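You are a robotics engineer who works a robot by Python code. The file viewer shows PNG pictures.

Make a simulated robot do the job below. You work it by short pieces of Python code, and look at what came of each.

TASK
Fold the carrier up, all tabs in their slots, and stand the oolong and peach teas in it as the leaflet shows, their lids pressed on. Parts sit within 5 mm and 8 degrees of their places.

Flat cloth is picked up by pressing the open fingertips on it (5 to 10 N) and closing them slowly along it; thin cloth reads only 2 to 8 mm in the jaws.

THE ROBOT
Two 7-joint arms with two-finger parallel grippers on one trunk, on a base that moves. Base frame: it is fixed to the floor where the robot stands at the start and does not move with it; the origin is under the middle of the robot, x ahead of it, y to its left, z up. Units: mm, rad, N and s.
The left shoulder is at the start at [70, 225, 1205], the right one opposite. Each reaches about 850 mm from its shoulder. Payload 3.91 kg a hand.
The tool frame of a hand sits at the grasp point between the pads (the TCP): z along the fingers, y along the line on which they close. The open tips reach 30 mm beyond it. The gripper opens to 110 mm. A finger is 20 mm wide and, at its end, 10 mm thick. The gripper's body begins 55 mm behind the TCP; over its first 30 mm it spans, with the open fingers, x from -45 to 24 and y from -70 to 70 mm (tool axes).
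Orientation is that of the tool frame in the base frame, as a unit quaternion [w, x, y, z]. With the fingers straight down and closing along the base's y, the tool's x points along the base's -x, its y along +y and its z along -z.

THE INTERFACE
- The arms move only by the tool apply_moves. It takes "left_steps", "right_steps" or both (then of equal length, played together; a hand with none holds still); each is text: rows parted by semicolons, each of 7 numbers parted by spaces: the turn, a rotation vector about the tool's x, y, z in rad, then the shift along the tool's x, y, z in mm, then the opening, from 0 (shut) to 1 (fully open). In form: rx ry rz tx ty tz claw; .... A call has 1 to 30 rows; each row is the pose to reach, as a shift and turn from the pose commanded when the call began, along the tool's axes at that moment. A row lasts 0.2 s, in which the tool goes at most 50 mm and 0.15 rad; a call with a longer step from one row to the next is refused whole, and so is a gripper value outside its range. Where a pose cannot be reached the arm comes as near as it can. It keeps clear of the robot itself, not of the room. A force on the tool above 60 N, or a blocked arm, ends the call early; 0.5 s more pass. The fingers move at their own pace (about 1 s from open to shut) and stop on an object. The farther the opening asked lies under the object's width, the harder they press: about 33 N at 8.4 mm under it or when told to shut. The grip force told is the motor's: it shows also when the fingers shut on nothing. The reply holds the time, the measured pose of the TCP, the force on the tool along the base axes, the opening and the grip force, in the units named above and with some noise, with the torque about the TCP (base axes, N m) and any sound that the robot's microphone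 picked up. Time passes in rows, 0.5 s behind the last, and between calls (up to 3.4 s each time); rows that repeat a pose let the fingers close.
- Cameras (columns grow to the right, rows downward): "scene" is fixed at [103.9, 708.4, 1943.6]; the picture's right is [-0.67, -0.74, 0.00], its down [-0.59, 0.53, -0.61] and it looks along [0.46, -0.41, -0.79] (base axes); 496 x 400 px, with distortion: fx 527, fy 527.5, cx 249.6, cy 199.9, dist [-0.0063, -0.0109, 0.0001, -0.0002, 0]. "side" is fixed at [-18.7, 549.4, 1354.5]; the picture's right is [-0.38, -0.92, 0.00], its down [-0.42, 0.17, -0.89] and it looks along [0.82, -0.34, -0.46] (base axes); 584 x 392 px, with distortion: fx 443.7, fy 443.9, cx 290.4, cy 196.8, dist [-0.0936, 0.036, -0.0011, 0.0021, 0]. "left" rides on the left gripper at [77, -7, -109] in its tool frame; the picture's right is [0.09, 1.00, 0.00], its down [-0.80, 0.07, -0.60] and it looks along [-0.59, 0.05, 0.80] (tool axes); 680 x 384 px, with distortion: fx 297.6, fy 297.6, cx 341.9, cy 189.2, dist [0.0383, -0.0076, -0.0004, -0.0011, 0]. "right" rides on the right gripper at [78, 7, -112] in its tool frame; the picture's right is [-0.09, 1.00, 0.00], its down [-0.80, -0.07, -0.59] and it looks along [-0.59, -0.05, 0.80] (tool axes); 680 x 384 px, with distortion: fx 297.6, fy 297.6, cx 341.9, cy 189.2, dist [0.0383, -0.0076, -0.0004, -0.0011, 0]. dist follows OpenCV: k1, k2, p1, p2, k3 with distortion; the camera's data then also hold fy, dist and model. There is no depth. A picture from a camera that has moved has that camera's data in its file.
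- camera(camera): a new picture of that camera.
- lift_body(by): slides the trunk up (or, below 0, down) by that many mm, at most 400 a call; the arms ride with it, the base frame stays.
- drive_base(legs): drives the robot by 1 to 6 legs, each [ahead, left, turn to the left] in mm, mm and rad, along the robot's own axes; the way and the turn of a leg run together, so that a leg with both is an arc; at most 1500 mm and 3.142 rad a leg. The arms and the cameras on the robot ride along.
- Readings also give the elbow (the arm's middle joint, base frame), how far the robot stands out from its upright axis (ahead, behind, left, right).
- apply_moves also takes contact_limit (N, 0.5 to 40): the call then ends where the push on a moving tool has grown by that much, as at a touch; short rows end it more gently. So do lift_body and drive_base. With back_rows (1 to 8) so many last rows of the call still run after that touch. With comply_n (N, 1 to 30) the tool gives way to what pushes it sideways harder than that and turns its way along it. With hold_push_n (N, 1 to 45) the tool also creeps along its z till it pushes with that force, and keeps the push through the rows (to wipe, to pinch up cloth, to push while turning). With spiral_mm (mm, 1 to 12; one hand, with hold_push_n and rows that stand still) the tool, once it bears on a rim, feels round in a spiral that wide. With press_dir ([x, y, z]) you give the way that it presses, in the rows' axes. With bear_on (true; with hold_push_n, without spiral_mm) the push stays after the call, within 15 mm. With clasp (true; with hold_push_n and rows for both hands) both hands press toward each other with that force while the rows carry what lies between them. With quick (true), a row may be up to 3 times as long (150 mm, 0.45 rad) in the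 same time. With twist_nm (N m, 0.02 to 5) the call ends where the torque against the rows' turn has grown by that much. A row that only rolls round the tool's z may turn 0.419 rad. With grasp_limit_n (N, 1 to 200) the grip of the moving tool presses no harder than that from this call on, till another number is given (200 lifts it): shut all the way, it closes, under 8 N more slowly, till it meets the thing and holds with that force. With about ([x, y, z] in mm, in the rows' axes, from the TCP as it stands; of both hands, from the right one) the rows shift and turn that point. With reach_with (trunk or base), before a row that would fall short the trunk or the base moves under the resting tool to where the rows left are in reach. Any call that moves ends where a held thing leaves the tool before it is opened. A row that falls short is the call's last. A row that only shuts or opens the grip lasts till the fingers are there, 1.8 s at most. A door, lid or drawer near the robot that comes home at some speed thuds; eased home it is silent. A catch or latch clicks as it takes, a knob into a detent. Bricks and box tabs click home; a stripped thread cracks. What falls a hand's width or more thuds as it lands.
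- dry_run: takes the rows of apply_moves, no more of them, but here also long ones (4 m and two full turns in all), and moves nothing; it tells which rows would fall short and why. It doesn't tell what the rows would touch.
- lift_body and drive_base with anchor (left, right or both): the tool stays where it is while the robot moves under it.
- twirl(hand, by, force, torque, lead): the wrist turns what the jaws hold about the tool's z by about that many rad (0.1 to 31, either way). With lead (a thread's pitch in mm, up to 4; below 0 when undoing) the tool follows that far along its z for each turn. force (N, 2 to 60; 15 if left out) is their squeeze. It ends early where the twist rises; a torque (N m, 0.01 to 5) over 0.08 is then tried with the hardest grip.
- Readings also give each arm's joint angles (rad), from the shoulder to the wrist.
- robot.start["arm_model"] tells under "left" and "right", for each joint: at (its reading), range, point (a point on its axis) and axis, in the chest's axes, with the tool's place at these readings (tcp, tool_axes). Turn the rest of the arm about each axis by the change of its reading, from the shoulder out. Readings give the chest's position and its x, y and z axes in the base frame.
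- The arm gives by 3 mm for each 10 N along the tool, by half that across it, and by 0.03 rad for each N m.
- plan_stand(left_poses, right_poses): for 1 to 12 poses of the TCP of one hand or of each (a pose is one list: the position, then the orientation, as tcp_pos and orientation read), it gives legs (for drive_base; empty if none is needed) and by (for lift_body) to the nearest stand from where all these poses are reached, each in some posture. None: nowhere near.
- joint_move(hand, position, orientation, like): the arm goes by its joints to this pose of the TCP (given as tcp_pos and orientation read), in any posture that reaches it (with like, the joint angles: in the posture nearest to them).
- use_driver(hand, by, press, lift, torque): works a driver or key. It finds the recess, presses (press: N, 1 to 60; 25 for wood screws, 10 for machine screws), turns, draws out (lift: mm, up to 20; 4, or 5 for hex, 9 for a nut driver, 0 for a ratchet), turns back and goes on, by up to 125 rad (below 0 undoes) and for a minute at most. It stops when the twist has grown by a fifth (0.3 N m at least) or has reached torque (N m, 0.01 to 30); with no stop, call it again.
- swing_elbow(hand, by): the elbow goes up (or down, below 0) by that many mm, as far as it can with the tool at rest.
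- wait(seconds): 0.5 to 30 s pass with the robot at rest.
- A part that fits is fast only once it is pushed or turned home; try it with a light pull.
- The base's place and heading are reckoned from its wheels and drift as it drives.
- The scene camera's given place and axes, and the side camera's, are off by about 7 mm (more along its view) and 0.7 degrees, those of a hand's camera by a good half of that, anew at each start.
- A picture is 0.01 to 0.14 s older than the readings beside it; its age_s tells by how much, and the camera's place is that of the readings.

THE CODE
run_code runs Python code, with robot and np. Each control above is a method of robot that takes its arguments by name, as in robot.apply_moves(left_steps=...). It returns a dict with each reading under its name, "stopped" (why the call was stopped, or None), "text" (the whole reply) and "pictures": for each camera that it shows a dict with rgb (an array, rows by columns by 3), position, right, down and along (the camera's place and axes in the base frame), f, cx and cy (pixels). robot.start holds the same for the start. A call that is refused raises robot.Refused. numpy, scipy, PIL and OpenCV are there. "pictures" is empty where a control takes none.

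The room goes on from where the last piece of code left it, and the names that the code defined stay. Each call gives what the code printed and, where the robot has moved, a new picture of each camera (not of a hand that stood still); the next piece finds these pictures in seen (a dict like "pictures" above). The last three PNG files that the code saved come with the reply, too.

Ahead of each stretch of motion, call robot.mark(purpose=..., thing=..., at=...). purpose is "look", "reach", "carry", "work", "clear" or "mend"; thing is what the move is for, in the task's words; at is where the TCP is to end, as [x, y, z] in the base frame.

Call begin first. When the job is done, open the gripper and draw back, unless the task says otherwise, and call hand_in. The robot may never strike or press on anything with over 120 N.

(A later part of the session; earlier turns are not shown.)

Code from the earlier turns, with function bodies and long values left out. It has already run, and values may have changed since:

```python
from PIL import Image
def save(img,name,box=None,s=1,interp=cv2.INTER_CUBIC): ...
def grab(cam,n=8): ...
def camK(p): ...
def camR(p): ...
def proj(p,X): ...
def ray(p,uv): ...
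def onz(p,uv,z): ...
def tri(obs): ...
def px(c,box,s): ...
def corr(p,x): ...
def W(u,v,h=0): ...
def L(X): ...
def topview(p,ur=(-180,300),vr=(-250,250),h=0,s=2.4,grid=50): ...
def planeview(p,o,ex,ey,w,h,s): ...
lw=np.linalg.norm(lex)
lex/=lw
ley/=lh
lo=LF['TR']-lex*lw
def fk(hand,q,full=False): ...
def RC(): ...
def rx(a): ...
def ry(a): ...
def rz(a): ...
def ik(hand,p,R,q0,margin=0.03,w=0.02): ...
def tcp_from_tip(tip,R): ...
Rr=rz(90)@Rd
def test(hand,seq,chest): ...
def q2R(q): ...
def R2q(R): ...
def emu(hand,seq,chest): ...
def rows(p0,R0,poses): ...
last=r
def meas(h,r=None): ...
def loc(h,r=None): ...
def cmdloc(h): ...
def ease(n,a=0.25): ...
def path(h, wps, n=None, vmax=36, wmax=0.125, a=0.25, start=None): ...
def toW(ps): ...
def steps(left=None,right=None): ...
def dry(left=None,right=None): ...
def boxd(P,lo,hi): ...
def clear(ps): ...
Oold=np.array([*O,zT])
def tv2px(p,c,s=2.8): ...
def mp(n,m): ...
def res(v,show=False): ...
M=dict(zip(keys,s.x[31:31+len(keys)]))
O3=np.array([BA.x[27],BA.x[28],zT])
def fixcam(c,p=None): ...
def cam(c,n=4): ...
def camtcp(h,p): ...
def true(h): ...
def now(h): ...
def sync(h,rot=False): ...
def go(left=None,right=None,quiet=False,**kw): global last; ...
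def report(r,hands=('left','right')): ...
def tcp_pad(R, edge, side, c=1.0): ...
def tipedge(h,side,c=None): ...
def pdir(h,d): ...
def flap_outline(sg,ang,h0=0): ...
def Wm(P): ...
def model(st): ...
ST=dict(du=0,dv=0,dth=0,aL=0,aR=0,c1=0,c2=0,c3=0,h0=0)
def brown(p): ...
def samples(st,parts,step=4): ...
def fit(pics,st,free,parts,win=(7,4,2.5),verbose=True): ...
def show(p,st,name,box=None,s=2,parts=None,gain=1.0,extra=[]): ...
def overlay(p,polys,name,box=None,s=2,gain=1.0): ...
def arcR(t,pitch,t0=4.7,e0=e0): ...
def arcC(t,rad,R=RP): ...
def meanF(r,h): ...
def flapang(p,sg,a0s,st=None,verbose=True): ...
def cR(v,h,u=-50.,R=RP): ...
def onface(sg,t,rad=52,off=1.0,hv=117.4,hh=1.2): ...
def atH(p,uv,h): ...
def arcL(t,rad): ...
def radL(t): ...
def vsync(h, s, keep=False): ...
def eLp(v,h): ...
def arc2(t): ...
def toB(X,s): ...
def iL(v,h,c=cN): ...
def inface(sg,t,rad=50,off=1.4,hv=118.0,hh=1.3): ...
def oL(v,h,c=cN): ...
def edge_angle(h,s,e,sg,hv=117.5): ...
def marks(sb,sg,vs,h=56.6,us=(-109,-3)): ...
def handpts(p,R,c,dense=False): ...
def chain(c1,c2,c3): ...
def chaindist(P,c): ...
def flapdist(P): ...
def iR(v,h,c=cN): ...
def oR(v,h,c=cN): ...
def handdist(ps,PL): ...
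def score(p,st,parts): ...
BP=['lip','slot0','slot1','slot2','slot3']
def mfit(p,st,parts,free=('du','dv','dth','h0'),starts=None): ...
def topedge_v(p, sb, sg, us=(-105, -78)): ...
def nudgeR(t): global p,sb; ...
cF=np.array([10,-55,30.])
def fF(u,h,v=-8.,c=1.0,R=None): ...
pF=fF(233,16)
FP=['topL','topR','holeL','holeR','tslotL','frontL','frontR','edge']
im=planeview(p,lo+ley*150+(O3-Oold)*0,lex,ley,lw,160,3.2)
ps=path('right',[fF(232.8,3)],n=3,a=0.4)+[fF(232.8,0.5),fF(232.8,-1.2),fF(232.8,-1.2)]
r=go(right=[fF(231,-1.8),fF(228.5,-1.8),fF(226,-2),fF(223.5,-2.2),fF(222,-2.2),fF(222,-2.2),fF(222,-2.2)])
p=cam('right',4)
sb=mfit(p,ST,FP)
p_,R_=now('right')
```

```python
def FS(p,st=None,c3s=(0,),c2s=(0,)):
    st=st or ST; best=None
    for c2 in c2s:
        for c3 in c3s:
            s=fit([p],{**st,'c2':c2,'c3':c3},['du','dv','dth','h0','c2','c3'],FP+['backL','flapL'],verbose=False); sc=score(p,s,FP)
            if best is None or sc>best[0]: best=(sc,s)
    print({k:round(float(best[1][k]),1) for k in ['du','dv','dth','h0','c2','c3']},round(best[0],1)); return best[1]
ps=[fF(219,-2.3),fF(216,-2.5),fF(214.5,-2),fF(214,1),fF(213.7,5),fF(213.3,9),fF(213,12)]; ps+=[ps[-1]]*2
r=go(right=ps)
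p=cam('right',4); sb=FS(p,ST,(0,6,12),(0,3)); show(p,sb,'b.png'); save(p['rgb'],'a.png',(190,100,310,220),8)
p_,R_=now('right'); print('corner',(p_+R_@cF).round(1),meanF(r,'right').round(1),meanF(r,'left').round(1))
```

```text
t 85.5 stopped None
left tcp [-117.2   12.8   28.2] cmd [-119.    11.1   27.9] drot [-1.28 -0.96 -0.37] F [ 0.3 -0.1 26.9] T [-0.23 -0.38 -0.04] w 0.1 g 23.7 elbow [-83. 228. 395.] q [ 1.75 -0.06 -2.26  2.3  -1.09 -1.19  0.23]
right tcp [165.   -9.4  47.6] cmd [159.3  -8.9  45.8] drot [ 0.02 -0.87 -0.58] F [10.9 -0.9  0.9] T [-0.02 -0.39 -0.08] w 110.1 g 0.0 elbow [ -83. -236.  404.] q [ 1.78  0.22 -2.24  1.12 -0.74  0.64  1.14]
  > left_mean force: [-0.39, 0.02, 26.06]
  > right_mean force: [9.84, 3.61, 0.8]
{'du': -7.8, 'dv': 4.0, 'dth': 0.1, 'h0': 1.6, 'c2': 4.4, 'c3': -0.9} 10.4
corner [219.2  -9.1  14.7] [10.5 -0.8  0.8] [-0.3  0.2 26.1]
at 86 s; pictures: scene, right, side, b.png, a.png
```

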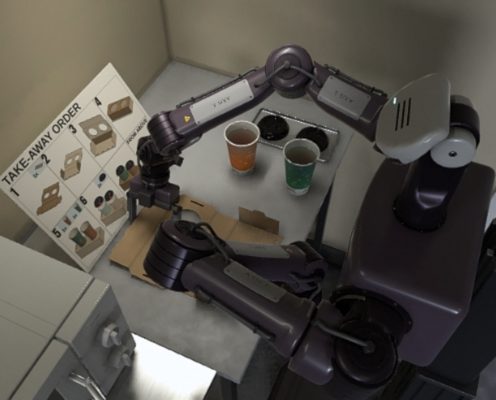

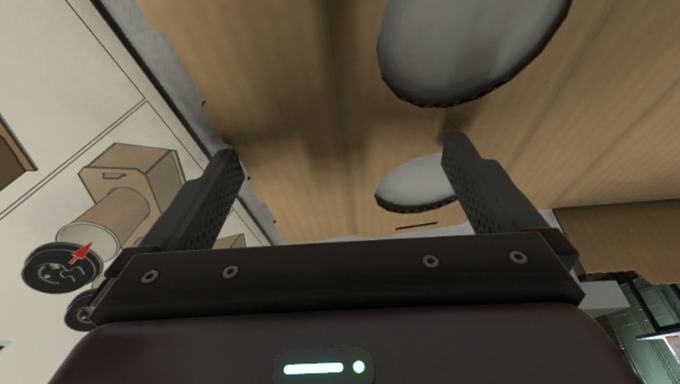

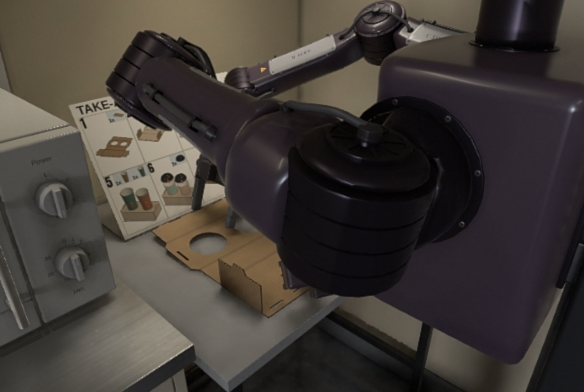

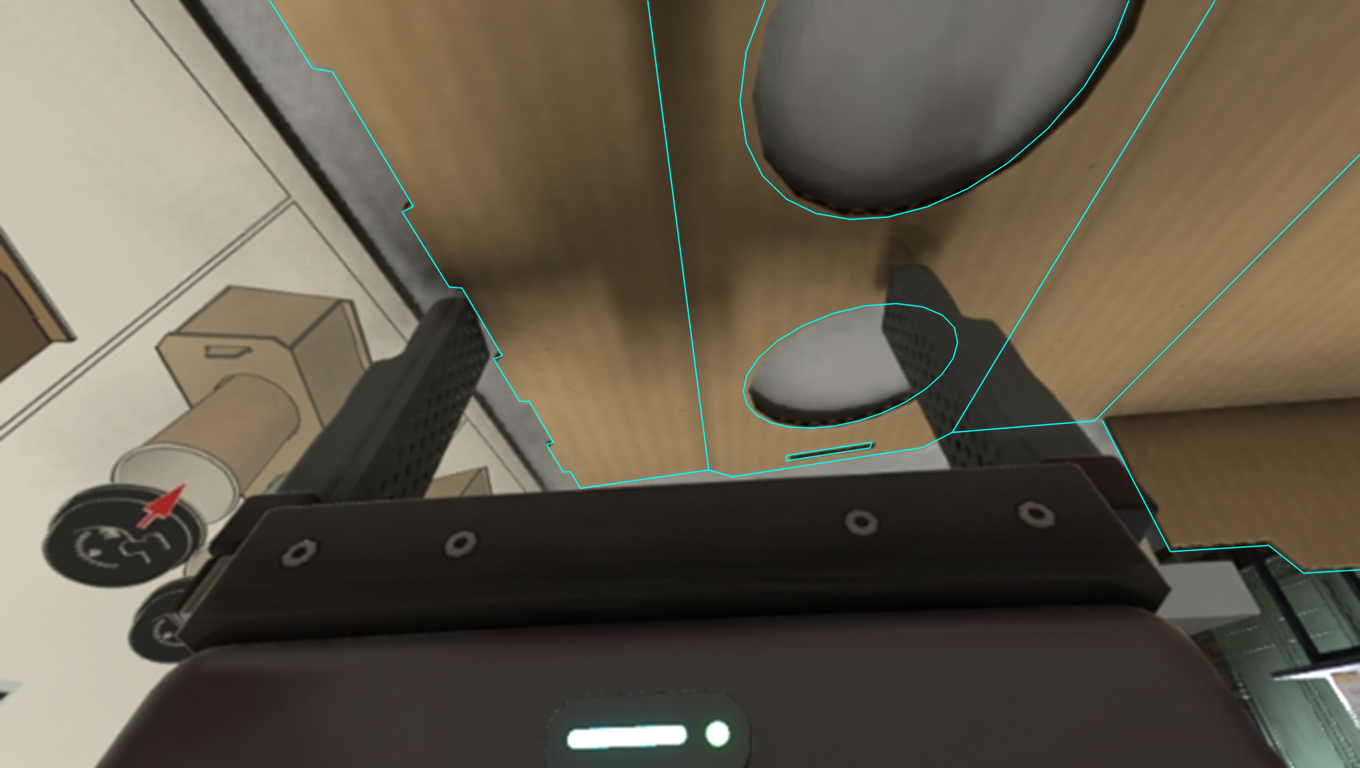

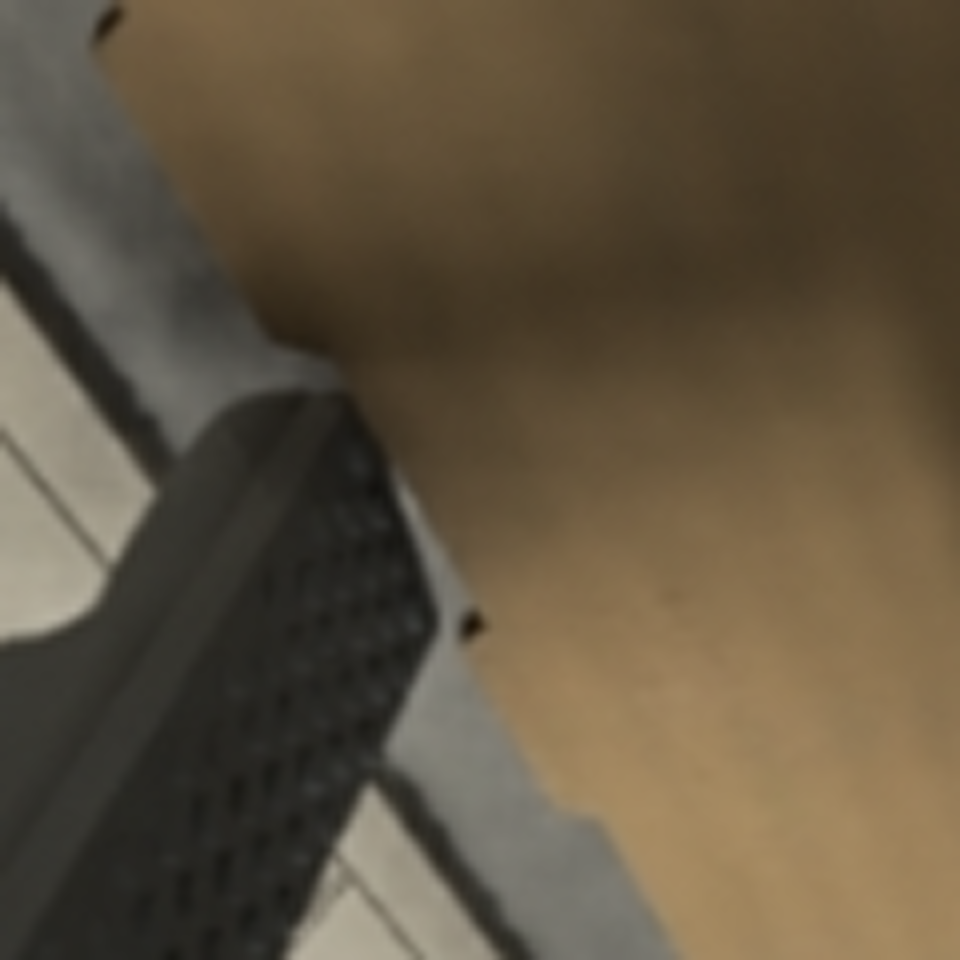

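```python
q=cam('left',4); 
sl=mfit(q,{**ST,'du':-8},BP+['flapR','flapL','backL'],starts=[dict(),dict(du=4),dict(du=8),dict(du=-4),dict(dv=3),dict(dv=-3)])
show(q,sl,'a.png')
print(last['robot x, y, heading'],last['chest position'],last['chest axes'])
s_=cam('side',4); show(s_,{**sl,'c2':4.4},'b.png',(140,190,350,330),5)
```

```text
mfit {'du': -9.77, 'dv': 0.95, 'dth': -0.21, 'h0': 0.05} 9.7
[236.8, 173.4, 0.429] [245.2, 171.0, 1203.2] [[0.9094, 0.4159, -0.0042], [-0.4159, 0.9094, 0.0004], [0.004, 0.0014, 1.0]]
at 86 s; pictures: a.png, b.png
```

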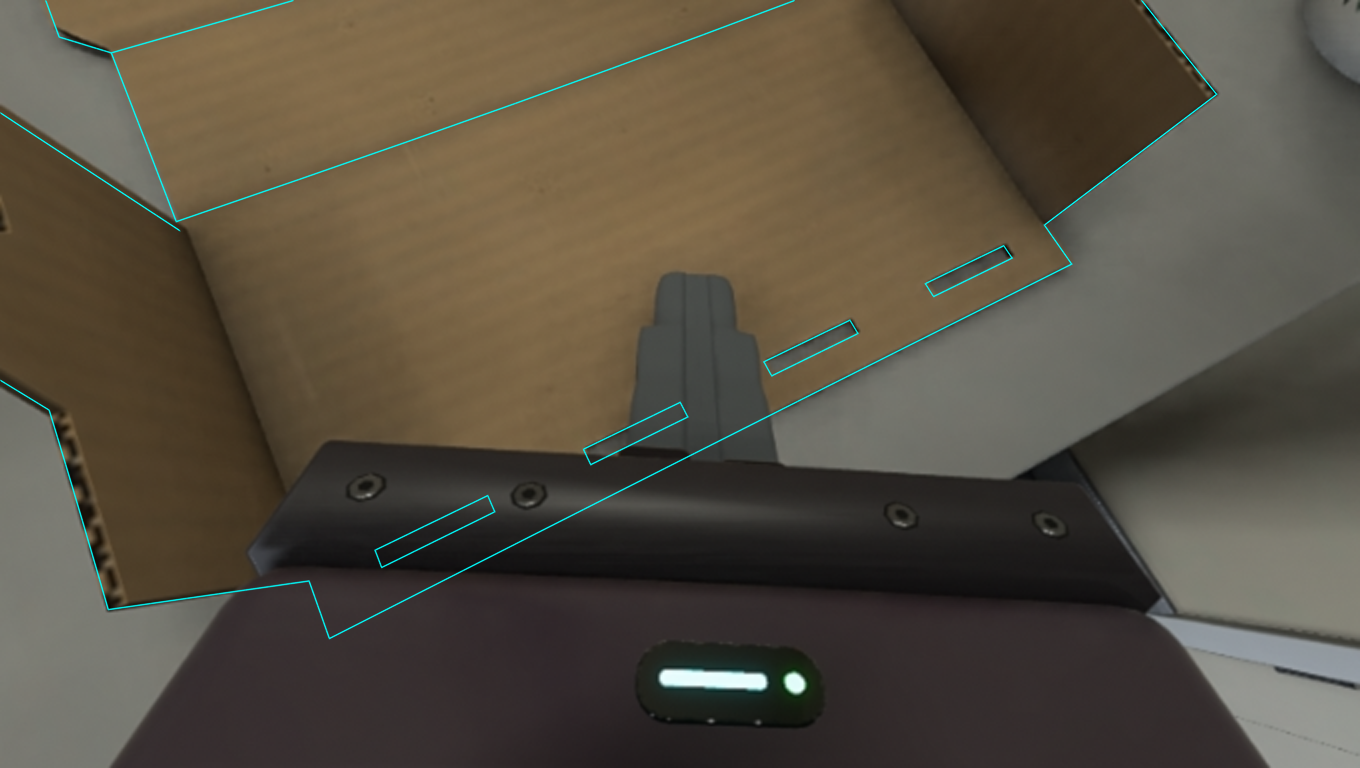

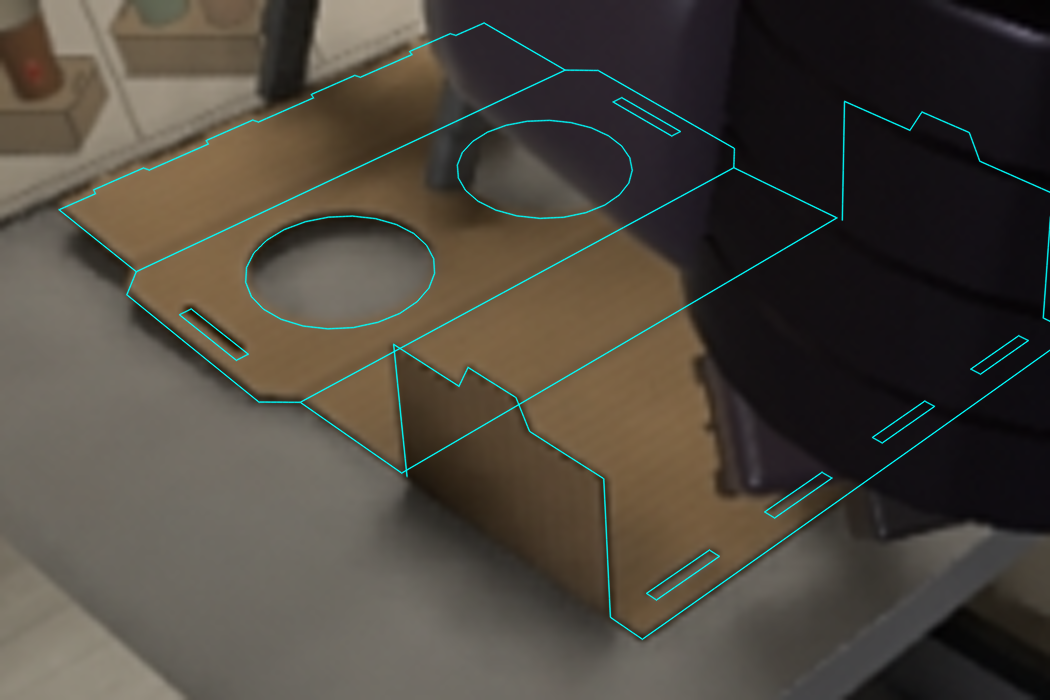

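```python
ST.update(du=-9.6,dv=0.5,dth=-0.1)
nearC=np.array([10,63,30.])
def two(u,h,hn,v=-8.):
    # far corner at (u,h), near fingertip's low corner at height hn
    from scipy.optimize import brentq
    f=lambda b:(lambda x:(x[0]+x[1]@(nearC if b<0 else np.array([10,55,30.])))[2]-hn)(fF(u,h,v,R=ry(b)@rx(20)@Rr))
    b=brentq(f,-45,25); return b
def fB(u,h,b,v=-8.,c=1.0): return fF(u,h,v,c,R=ry(b)@rx(20)@Rr)
b1=two(210,17,-1.5); print(b1)
ps=path('right',[fB(210,17,b1)],n=5,a=0.35); ps+=[ps[-1]]*2
robot.mark(purpose='work',thing='front wall of the carrier',at=[float(x) for x in W(*ps[-1][0])])
dry(right=ps)
r=go(right=ps)
def stat(r):
    p_,R_=now('right'); print('far',(p_+R_@cF).round(1),'near',(p_+R_@nearC).round(1),'F',meanF(r,'right').round(1),'left',meanF(r,'left').round(1))
stat(r)
p=cam('right',4); sb=FS(p,ST,(10,16,22),(0,3)); show(p,sb,'b.png'); save(p['rgb'],'a.png',(190,100,310,220),8)
```

```text
-9.020025365903297
dry: every row is in reach
t 87.0 stopped None
left tcp [-117.    12.6   28.2] cmd [-119.    11.1   27.9] drot [-1.27 -1.06 -0.19] F [-0.6 -1.1 26.3] T [-0.25 -0.35  0.01] w 0.1 g 23.1 elbow [-84. 228. 396.] q [ 1.75 -0.07 -2.27  2.3  -1.08 -1.19  0.23]
right tcp [153.1 -10.2  43.9] cmd [150.7  -8.9  39.6] drot [ 0.04 -0.26 -0.41] F [ 3.9 -1.1  6.4] T [0.03 0.21 0.  ] w 109.3 g 0.0 elbow [ -95. -273.  411.] q [ 1.81  0.34 -2.2   1.36 -0.66  0.34  1.15]
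  > left_mean force: [0.19, 0.04, 25.22]
  > right_mean force: [4.27, 1.6, 6.75]
far [212.5  -9.8  21.6] near [96.  -8.9  2.5] F [ 4.6 -0.3  6.8] left [ 0.2 -0.  25.2]
{'du': -11.1, 'dv': 2.2, 'dth': -0.2, 'h0': -1.0, 'c2': 0.9, 'c3': 1.8} 12.0
at 87 s; pictures: scene, right, side, b.png, a.png
```

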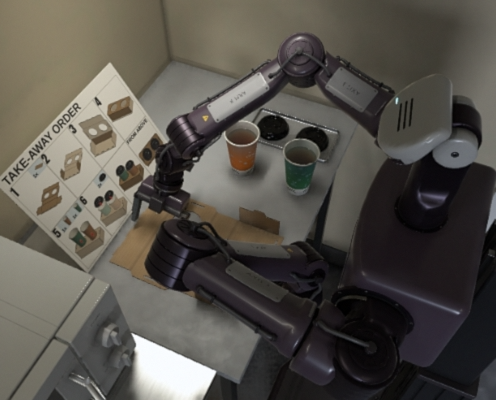

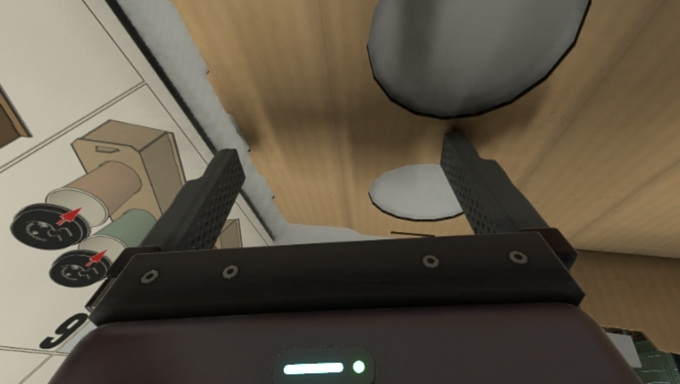

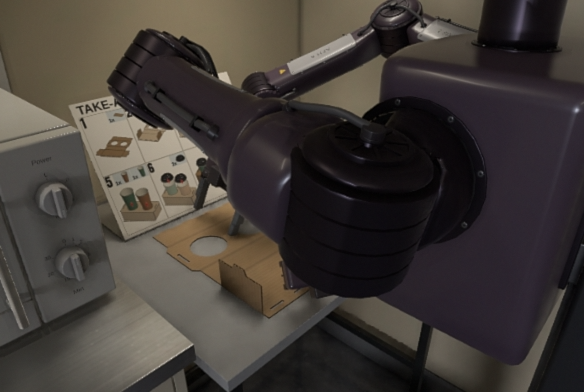

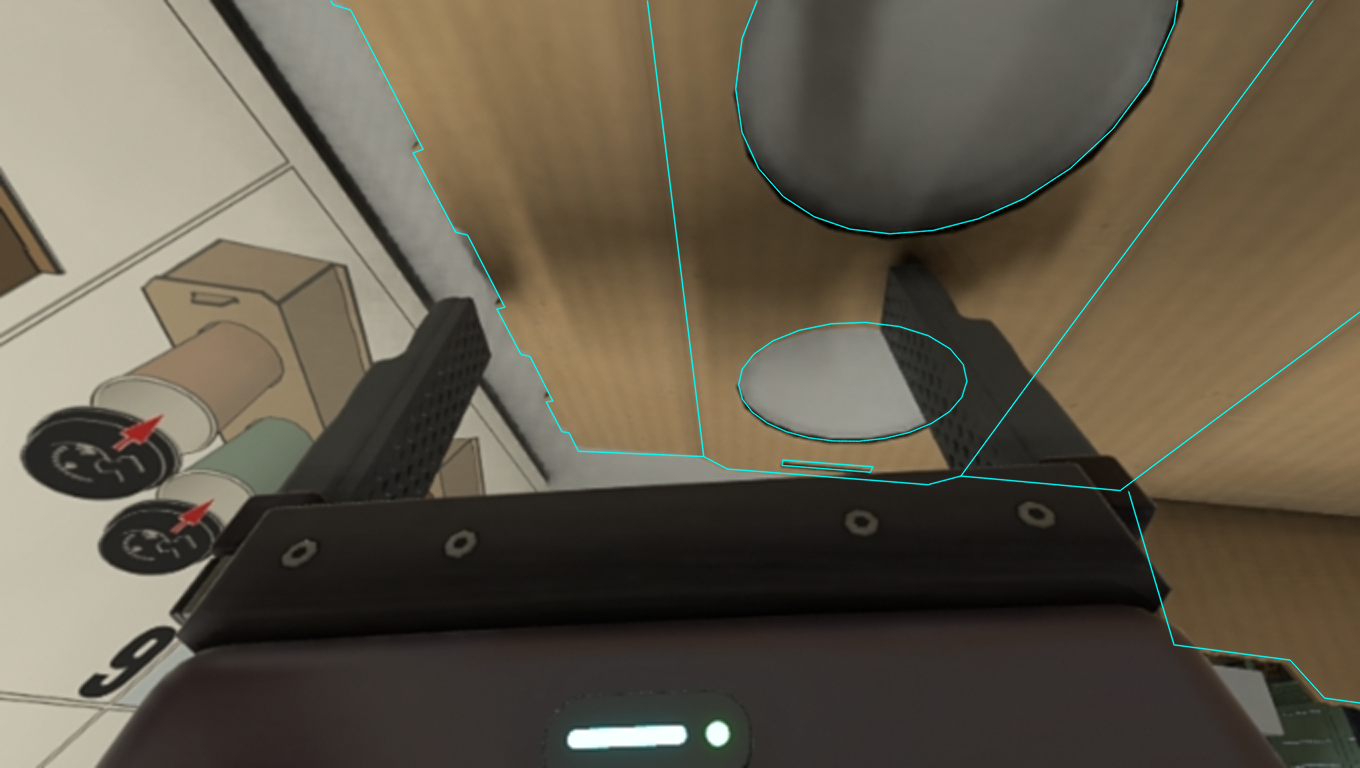

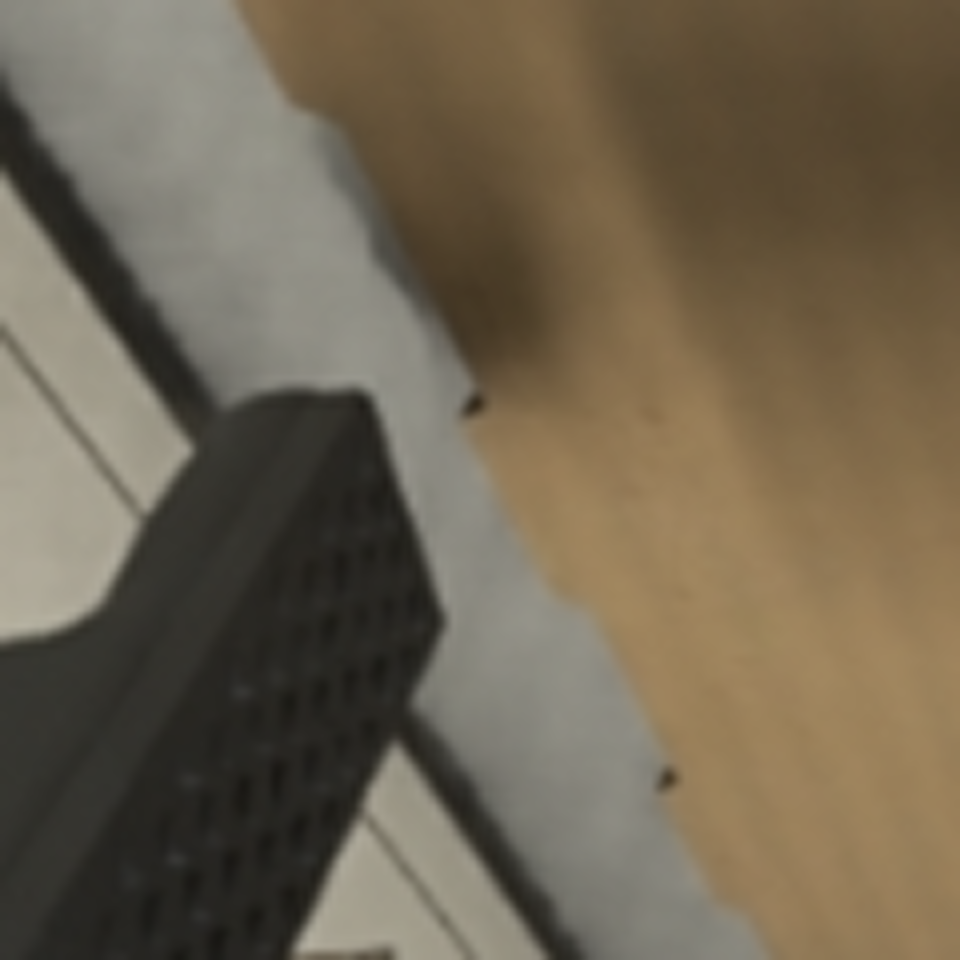

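```python
q=cam('left',4); sl=mfit(q,ST,BP+['flapR','flapL','backL'])
ST.update(du=(sl['du']+sb['du'])/2,dv=(sl['dv']+0.5)/2+0.3,dth=-0.15); print(ST)
uE=ST['du']+M['uE']
ps=path('right',[fB(uE+3,22,-3),fB(uE+4.5,8,2.3),fB(uE+3.5,0.5,2.3)],vmax=12,wmax=0.07,a=0.3)+[fB(uE+3,-1.6,2.3),fB(uE-1,-1.8,2.3),fB(uE-4.5,-2,2.3),fB(uE-6.5,-2.2,2.3)]; ps+=[ps[-1]]*2
robot.mark(purpose='mend',thing='front wall of the carrier',at=[float(x) for x in W(*ps[-1][0])])
r=go(right=ps,quiet=True); report(r,['right']); stat(r)
p=cam('right',4); sb=FS(p,ST,(0,3),(0,)); save(p['rgb'],'a.png',(190,100,310,220),8)
```

```text
mfit {'du': -9.89, 'dv': 1.12, 'dth': -0.16, 'h0': 0.15} 9.5
{'du': np.float64(-10.471272480547666), 'dv': np.float64(1.1121977257384805), 'dth': -0.15, 'aL': 90, 'aR': 90, 'c1': 0, 'c2': 0, 'c3': 0, 'h0': 0.4}
t 89.4 stopped None
right tcp [164.5  -8.5  33.7] cmd [158.5  -8.9  31.6] drot [ 0.15 -0.95 -0.21] F [10.3 -0.   1. ] T [ 0.04 -0.29 -0.06] w 110.0 g 0.5 elbow [ -84. -235.  392.] q [ 1.74  0.22 -2.22  1.1  -0.75  0.62  1.11]
  > left_mean force: [-0.56, -0.31, 26.36]
  > right_mean force: [9.42, 4.48, 1.37]
far [218.7  -7.7   0.8] near [100.7  -7.3   3.6] F [10.4  0.2  1.4] left [-0.6 -0.1 26.4]
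{'du': -10.6, 'dv': 1.0, 'dth': -0.2, 'h0': 1.6, 'c2': 0.2, 'c3': 1.1} 10.8
at 89 s; pictures: scene, right, side, a.png
```

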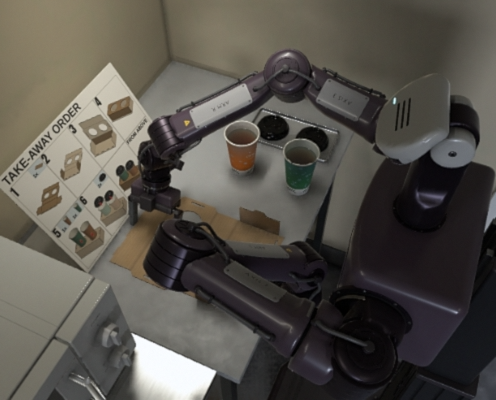

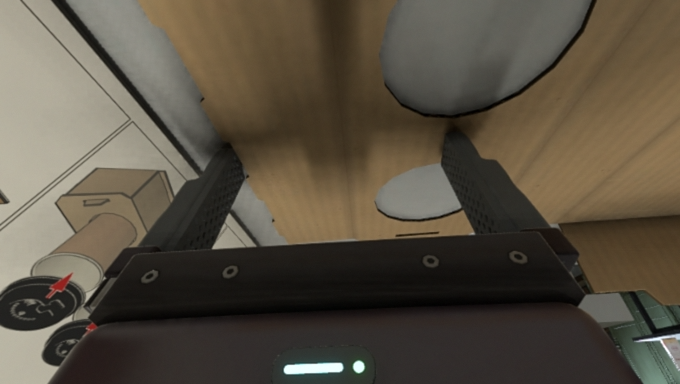

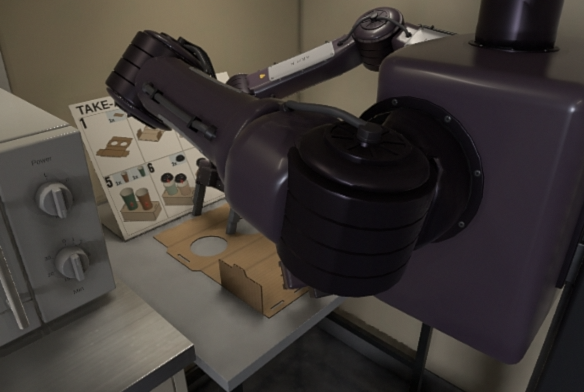

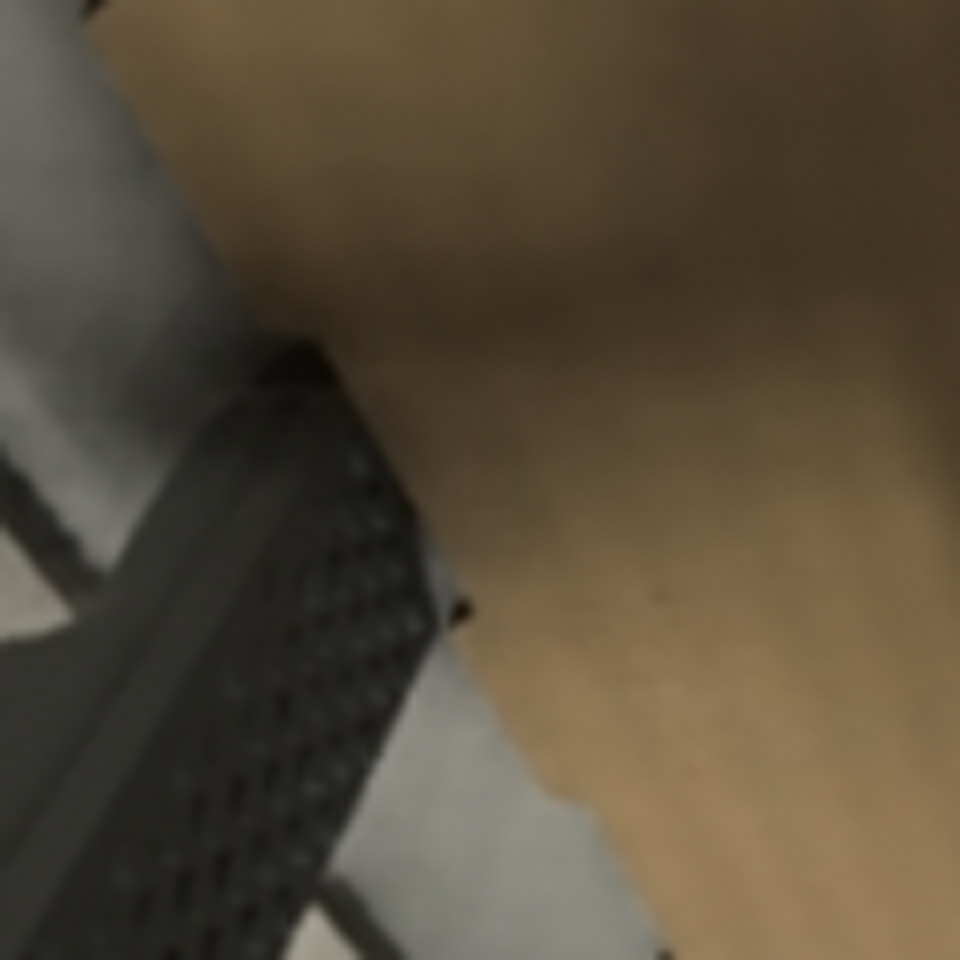

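```python
uC2=ST['du']+M['c2']
def arcT(t,Fr,Ft=2.3,rad=168.2,cu=0.6):
    a=np.radians(t); Fu=Fr*np.cos(a)+Ft*np.sin(a); Fz=Fr*np.sin(a)-Ft*np.cos(a)
    return fB(uC2+rad*np.cos(a)-cu*Fu-0.1*max(Fz,0),1.0+rad*np.sin(a)-0.4*Fz-0.22*Fu,2.3)
ts=35*ease(9,0.3)
ps=[arcT(t,np.interp(t,[0,20,40],[10.3,10.6,12]),min(2.3,t/8)) for t in ts]; ps+=[ps[-1]]*2
robot.mark(purpose='work',thing='top of the carrier',at=[float(x) for x in W(*ps[-1][0])])
r=go(right=ps,quiet=True); report(r,['right']); stat(r)
p=cam('right',4); sb=FS(p,ST,(4,10),(30,33)); show(p,sb,'b.png'); save(p['rgb'],'a.png',(190,100,310,220),8)
```

```text
t 92.0 stopped None
right tcp [130.   -8.9 127.9] cmd [127.3  -8.9 127. ] drot [ 0.04 -0.12 -0.01] F [-0.6 -0.3  0.6] T [ 0.01 -0.   -0.01] w 110.0 g 0.1 elbow [-103. -268.  448.] q [ 1.94  0.34 -2.12  1.34 -0.9   0.63  1.16]
  > left_mean force: [-0.02, 0.04, 25.33]
  > right_mean force: [1.95, 0.75, 1.07]
far [183.8  -8.   94.3] near [65.8 -8.  98.7] F [ 2.1 -0.1  1.1] left [-0.   0.  25.3]
{'du': -7.6, 'dv': -0.4, 'dth': -0.4, 'h0': 2.6, 'c2': 21.8, 'c3': 10.0} 1.7
at 92 s; pictures: scene, right, side, b.png, a.png
```

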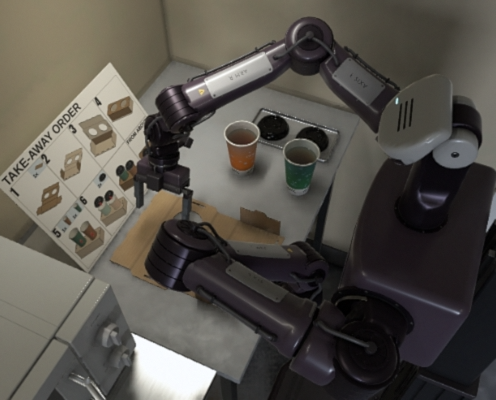

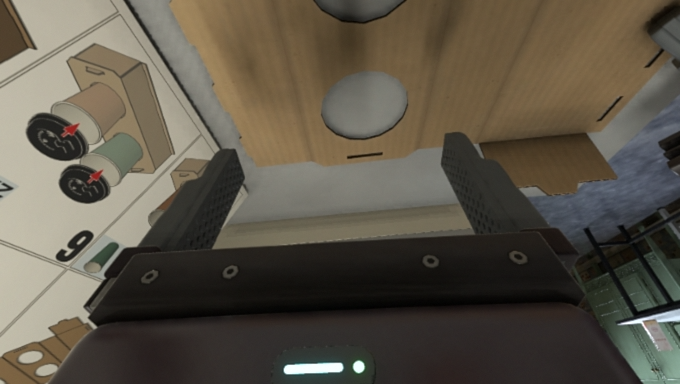

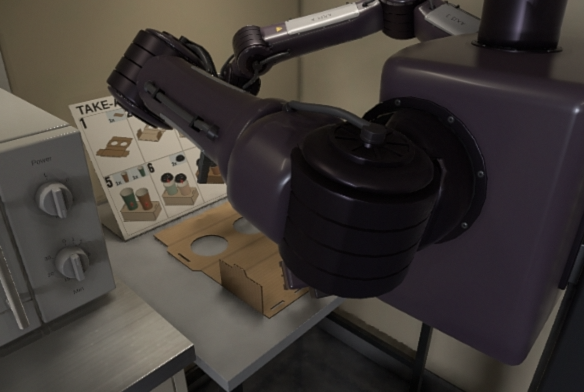

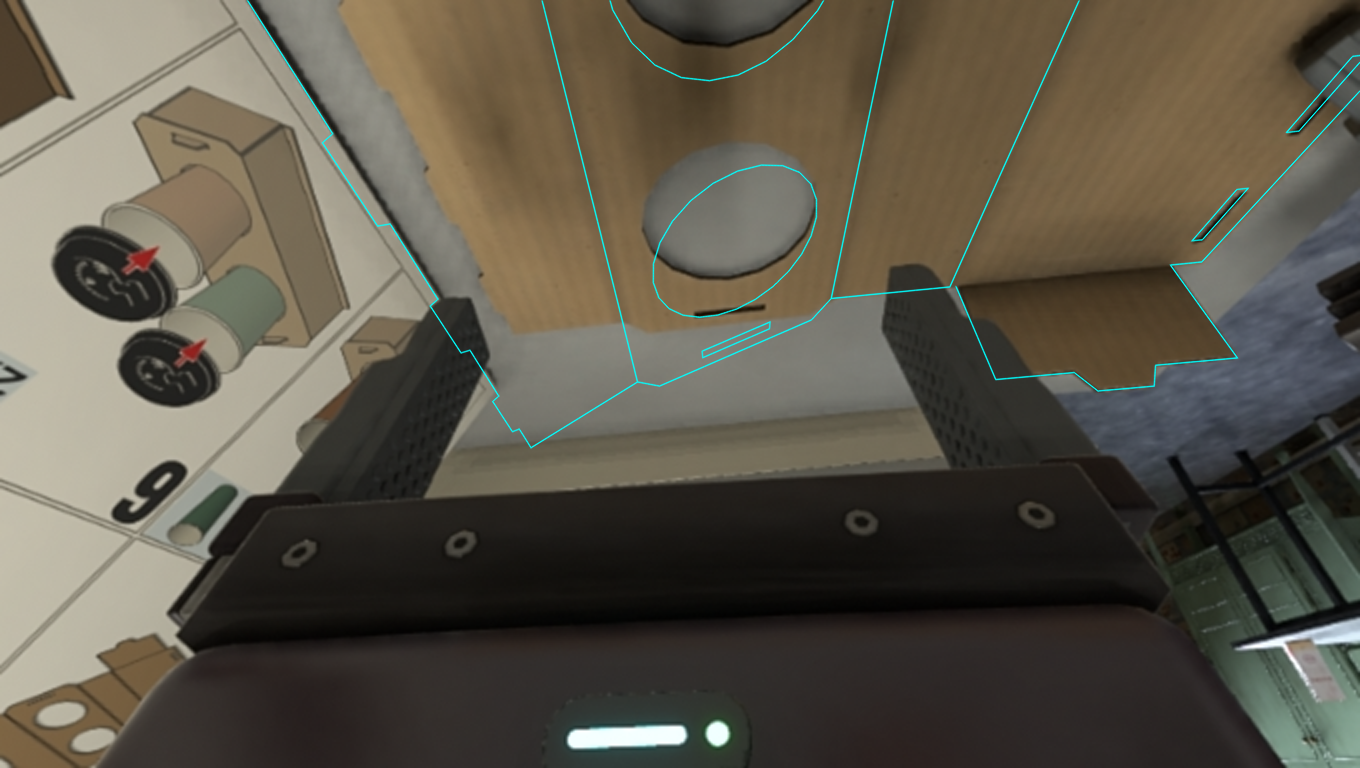

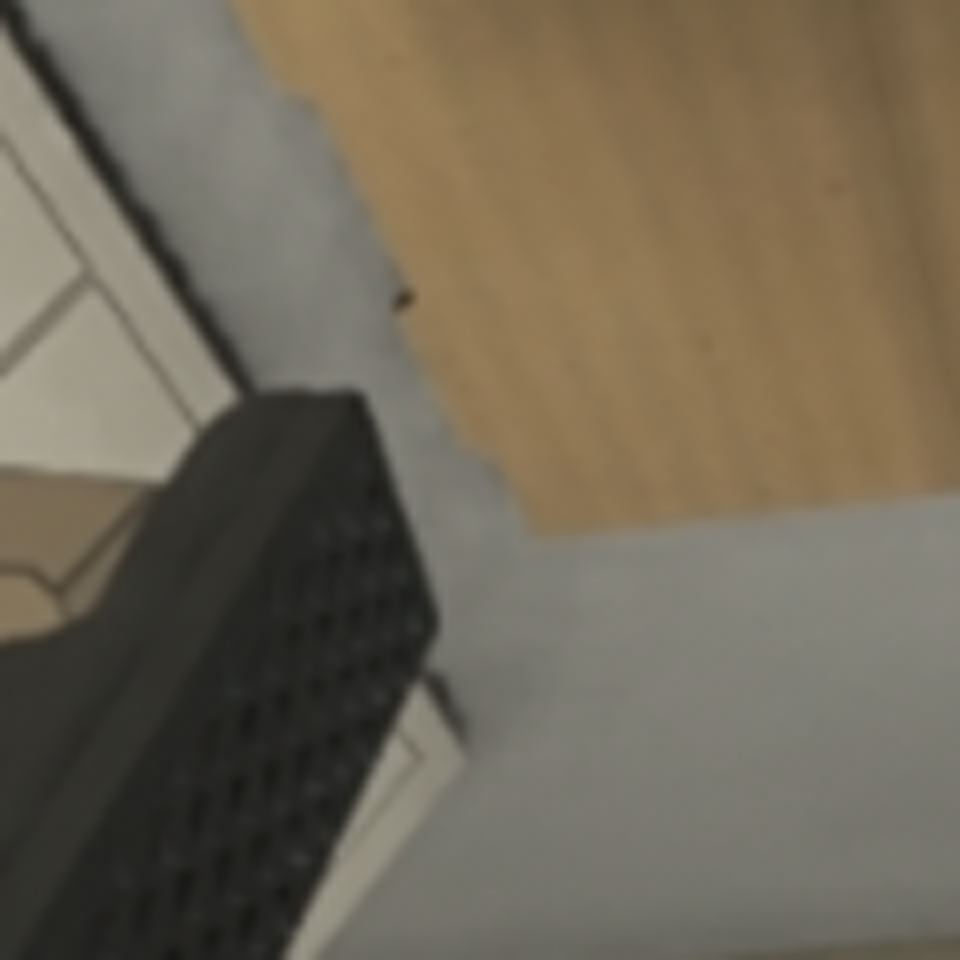

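```python
q=cam('left',4); sl=mfit(q,ST,BP+['flapR','flapL','backL'])
ALL=FP+['backL','flapL']+BP
sb=mfit(p,ST,ALL,free=('du','dv','dth','h0','c2','c3')); show(p,sb,'b.png')
```

```text
mfit {'du': -10.14, 'dv': -0.52, 'dth': -0.6, 'h0': -0.14} 9.6
mfit {'du': -10.04, 'dv': 0.96, 'dth': -0.73, 'h0': 1.6, 'c2': 1.61, 'c3': 0.61} 20.1
at 92 s; pictures: b.png
```

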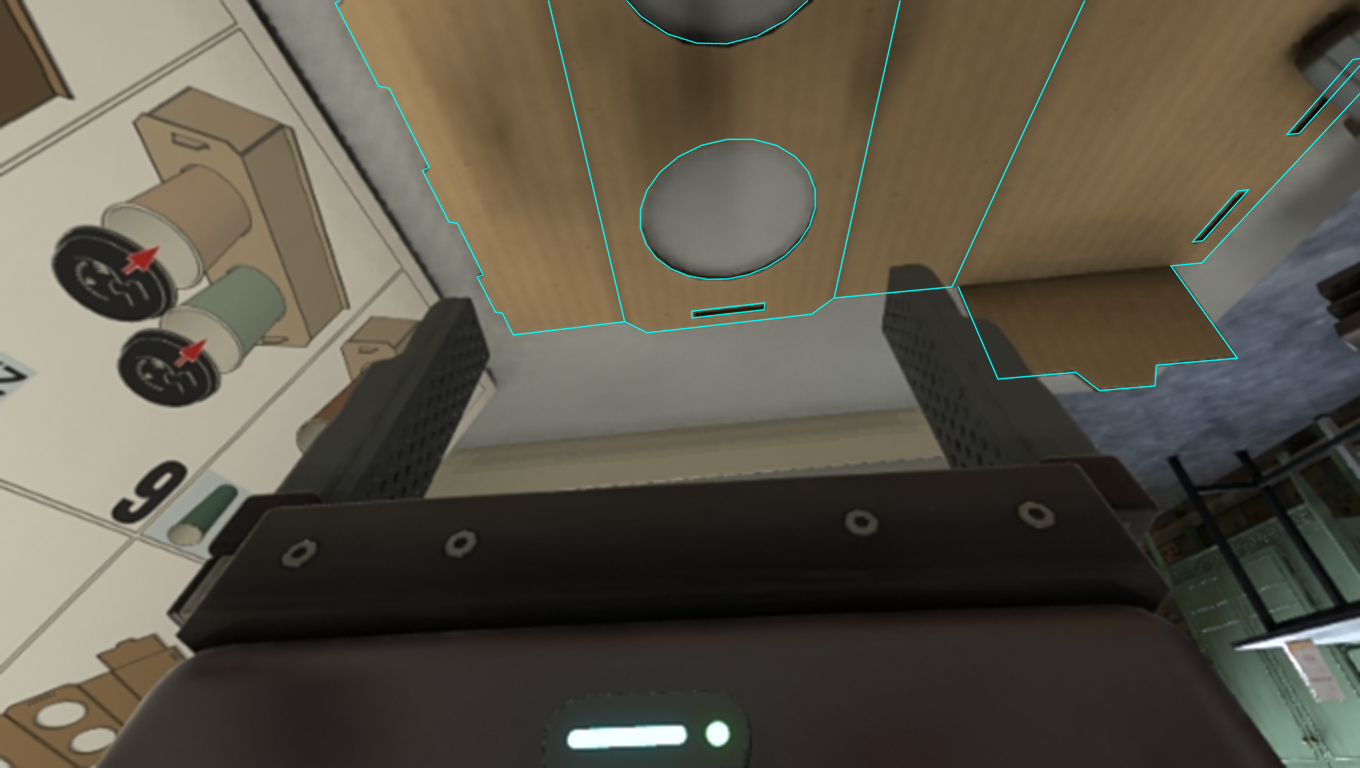

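```python
ST.update(du=-10.1,dv=0.2,dth=-0.65)
def Bp(p): return rz(ST['dth'])@np.array(p,float)+[ST['du'],ST['dv'],0]
def BR(R): return rz(ST['dth'])@R
def Bi(p): return rz(-ST['dth'])@(np.array(p,float)-[ST['du'],ST['dv'],0])
def far(u,h,b,c=1.0,v=-8.):
    R=BR(ry(b)@rx(20)@Rr); return (Bp([u,v,h])-R@np.array([10,-55*c,30.]),R,c)
def arcT(t,Fr,Ft=2.3,rad=168.4,ov=6.0,c=1.0,b=4.5):
    a=np.radians(t); Fu=Fr*np.cos(a)+Ft*np.sin(a); Fz=Fr*np.sin(a)-Ft*np.cos(a)
    return far(M['c2']+rad*np.cos(a)+1.4*np.sin(a)-ov*np.tan(np.radians(b))-0.6*Fu-0.1*max(Fz,0),rad*np.sin(a)-ov-0.4*Fz-0.22*Fu,b,c)
vsync('right',sb,keep=True)
ps=path('right',[far(222,55,4),far(235,14,4.5),far(234,0.3,4.5)],vmax=22,a=0.3)+[far(232.5,-1,4.5),far(228,-1.3,4.5),far(224.5,-2,4.5)]; ps+=[ps[-1]]
print(clear(ps)); dry(right=ps)
robot.mark(purpose='mend',thing='front wall of the carrier',at=[float(x) for x in W(*ps[-1][0])])
r=go(right=ps,quiet=True); report(r,['right'])
p=cam('right',4); sb=FS(p,ST,(0,3),(2,)); save(p['rgb'],'a.png',(190,100,310,220),8)
print(cmdloc('right')[0],arcT(1.7,7.5,0.2)[0])
```

```text
actual [129.9  -9.6 126.7] cmd [127.3  -8.9 127. ]
{'mw': 276, 'counter': 256, 'table': 0, 'leaflet': 14, 'wall': 449, 'green': 208, 'orange': 98}
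dry: every row is in reach
t 94.2 stopped None
right tcp [164.8 -11.1  35.6] cmd [161.9 -10.6  33.8] drot [ 0.03 -0.76 -0.04] F [4.4 0.4 3.1] T [-0.02 -0.28 -0.03] w 110.0 g 0.3 elbow [ -79. -233.  389.] q [ 1.72  0.19 -2.22  1.02 -0.8   0.68  1.08]
{'du': -11.5, 'dv': 1.7, 'dth': -1.1, 'h0': 0.6, 'c2': 2.0, 'c3': 1.4} 9.9
[161.93808468 -10.6160424   33.82878422] [161.51003449 -10.61118611  33.1649667 ]
at 94 s; pictures: scene, right, side, a.png
```

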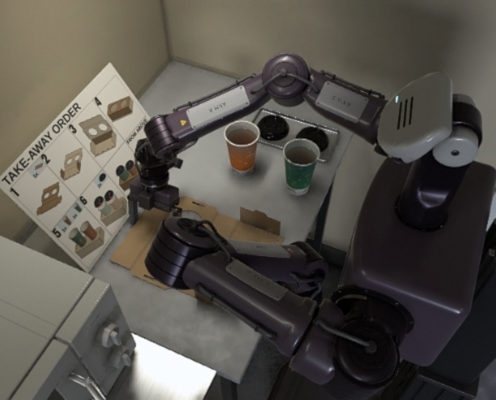

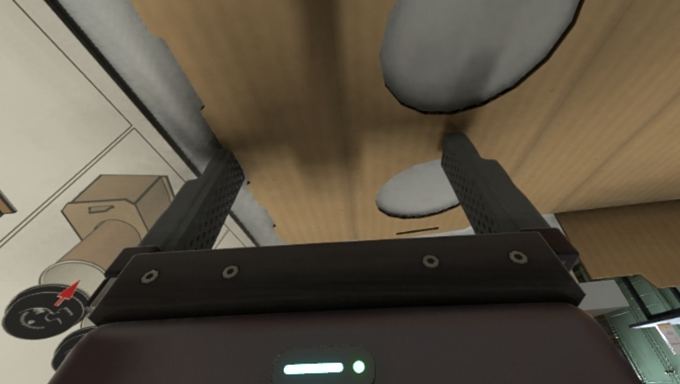

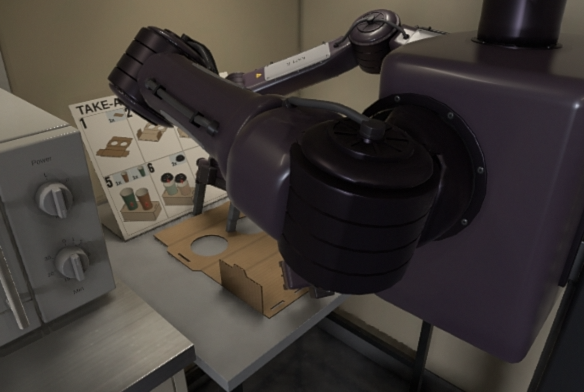

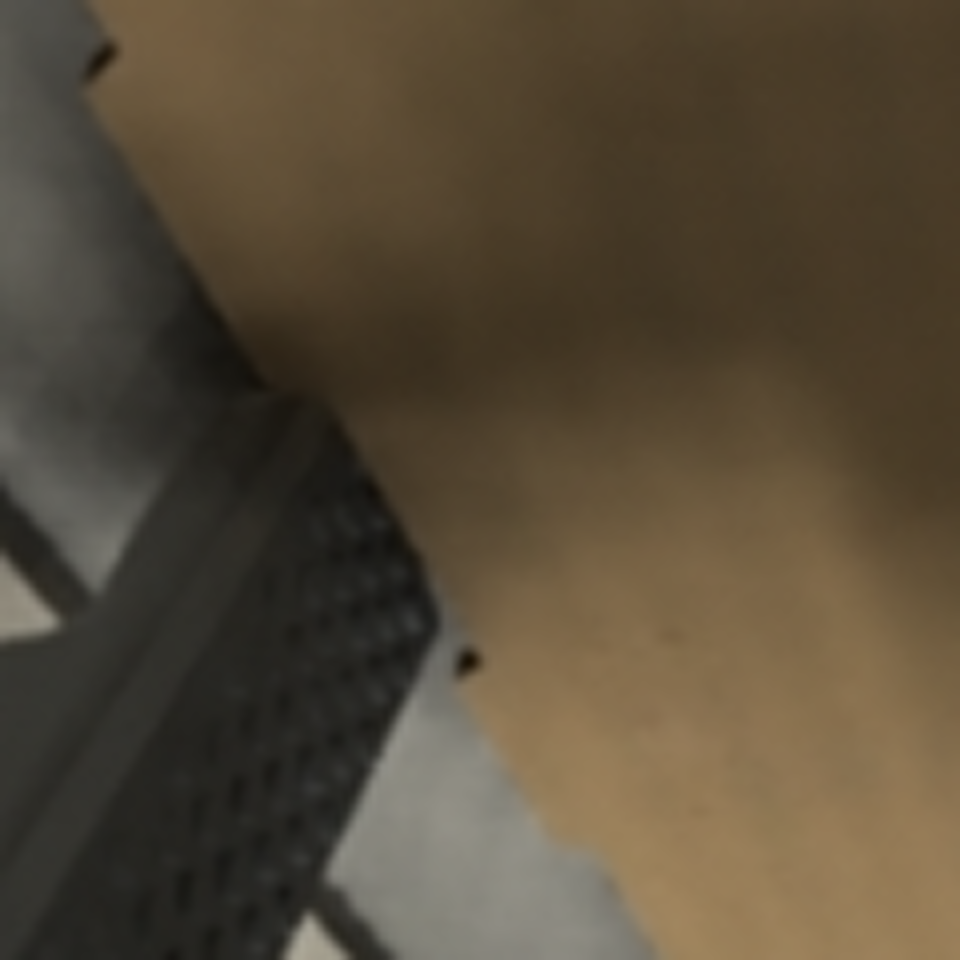

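```python
ts=1.8+48.2*ease(10,0.25)
ps=[arcT(t,np.interp(t,[0,4,20,40],[10,11.5,12,12]),min(2.3,t/8)) for t in ts]; ps+=[ps[-1]]*2
robot.mark(purpose='work',thing='top of the carrier',at=[float(x) for x in W(*ps[-1][0])])
r=go(right=ps,quiet=True); report(r,['right']); stat(r)
p=cam('right',4); q=cam('left',4); sl=mfit(q,ST,BP+['flapR','flapL'])
show(p,{**ST,'c2':48,'c3':6},'b.png'); save(p['rgb'],'a.png',(190,100,310,220),8)
```

```text
t 96.7 stopped None
right tcp [104.8  -9.4 154.7] cmd [100.5  -9.9 153.7] drot [ 0.05 -0.66 -0.09] F [ 4.2 -0.7  2.2] T [ 0.01 -0.27  0.01] w 110.0 g 0.0 elbow [-114. -288.  466.] q [ 2.    0.39 -2.08  1.45 -0.95  0.64  1.22]
  > left_mean force: [-0.08, -0.17, 25.7]
  > right_mean force: [3.25, 1.33, 2.37]
far [157.5  -9.2 119.5] near [ 39.8  -7.7 127.4] F [ 3.5 -0.1  2.4] left [-0.1 -0.1 25.7]
mfit {'du': -12.01, 'dv': -1.89, 'dth': -0.22, 'h0': -1.68} 9.0
at 97 s; pictures: scene, right, side, b.png, a.png
```

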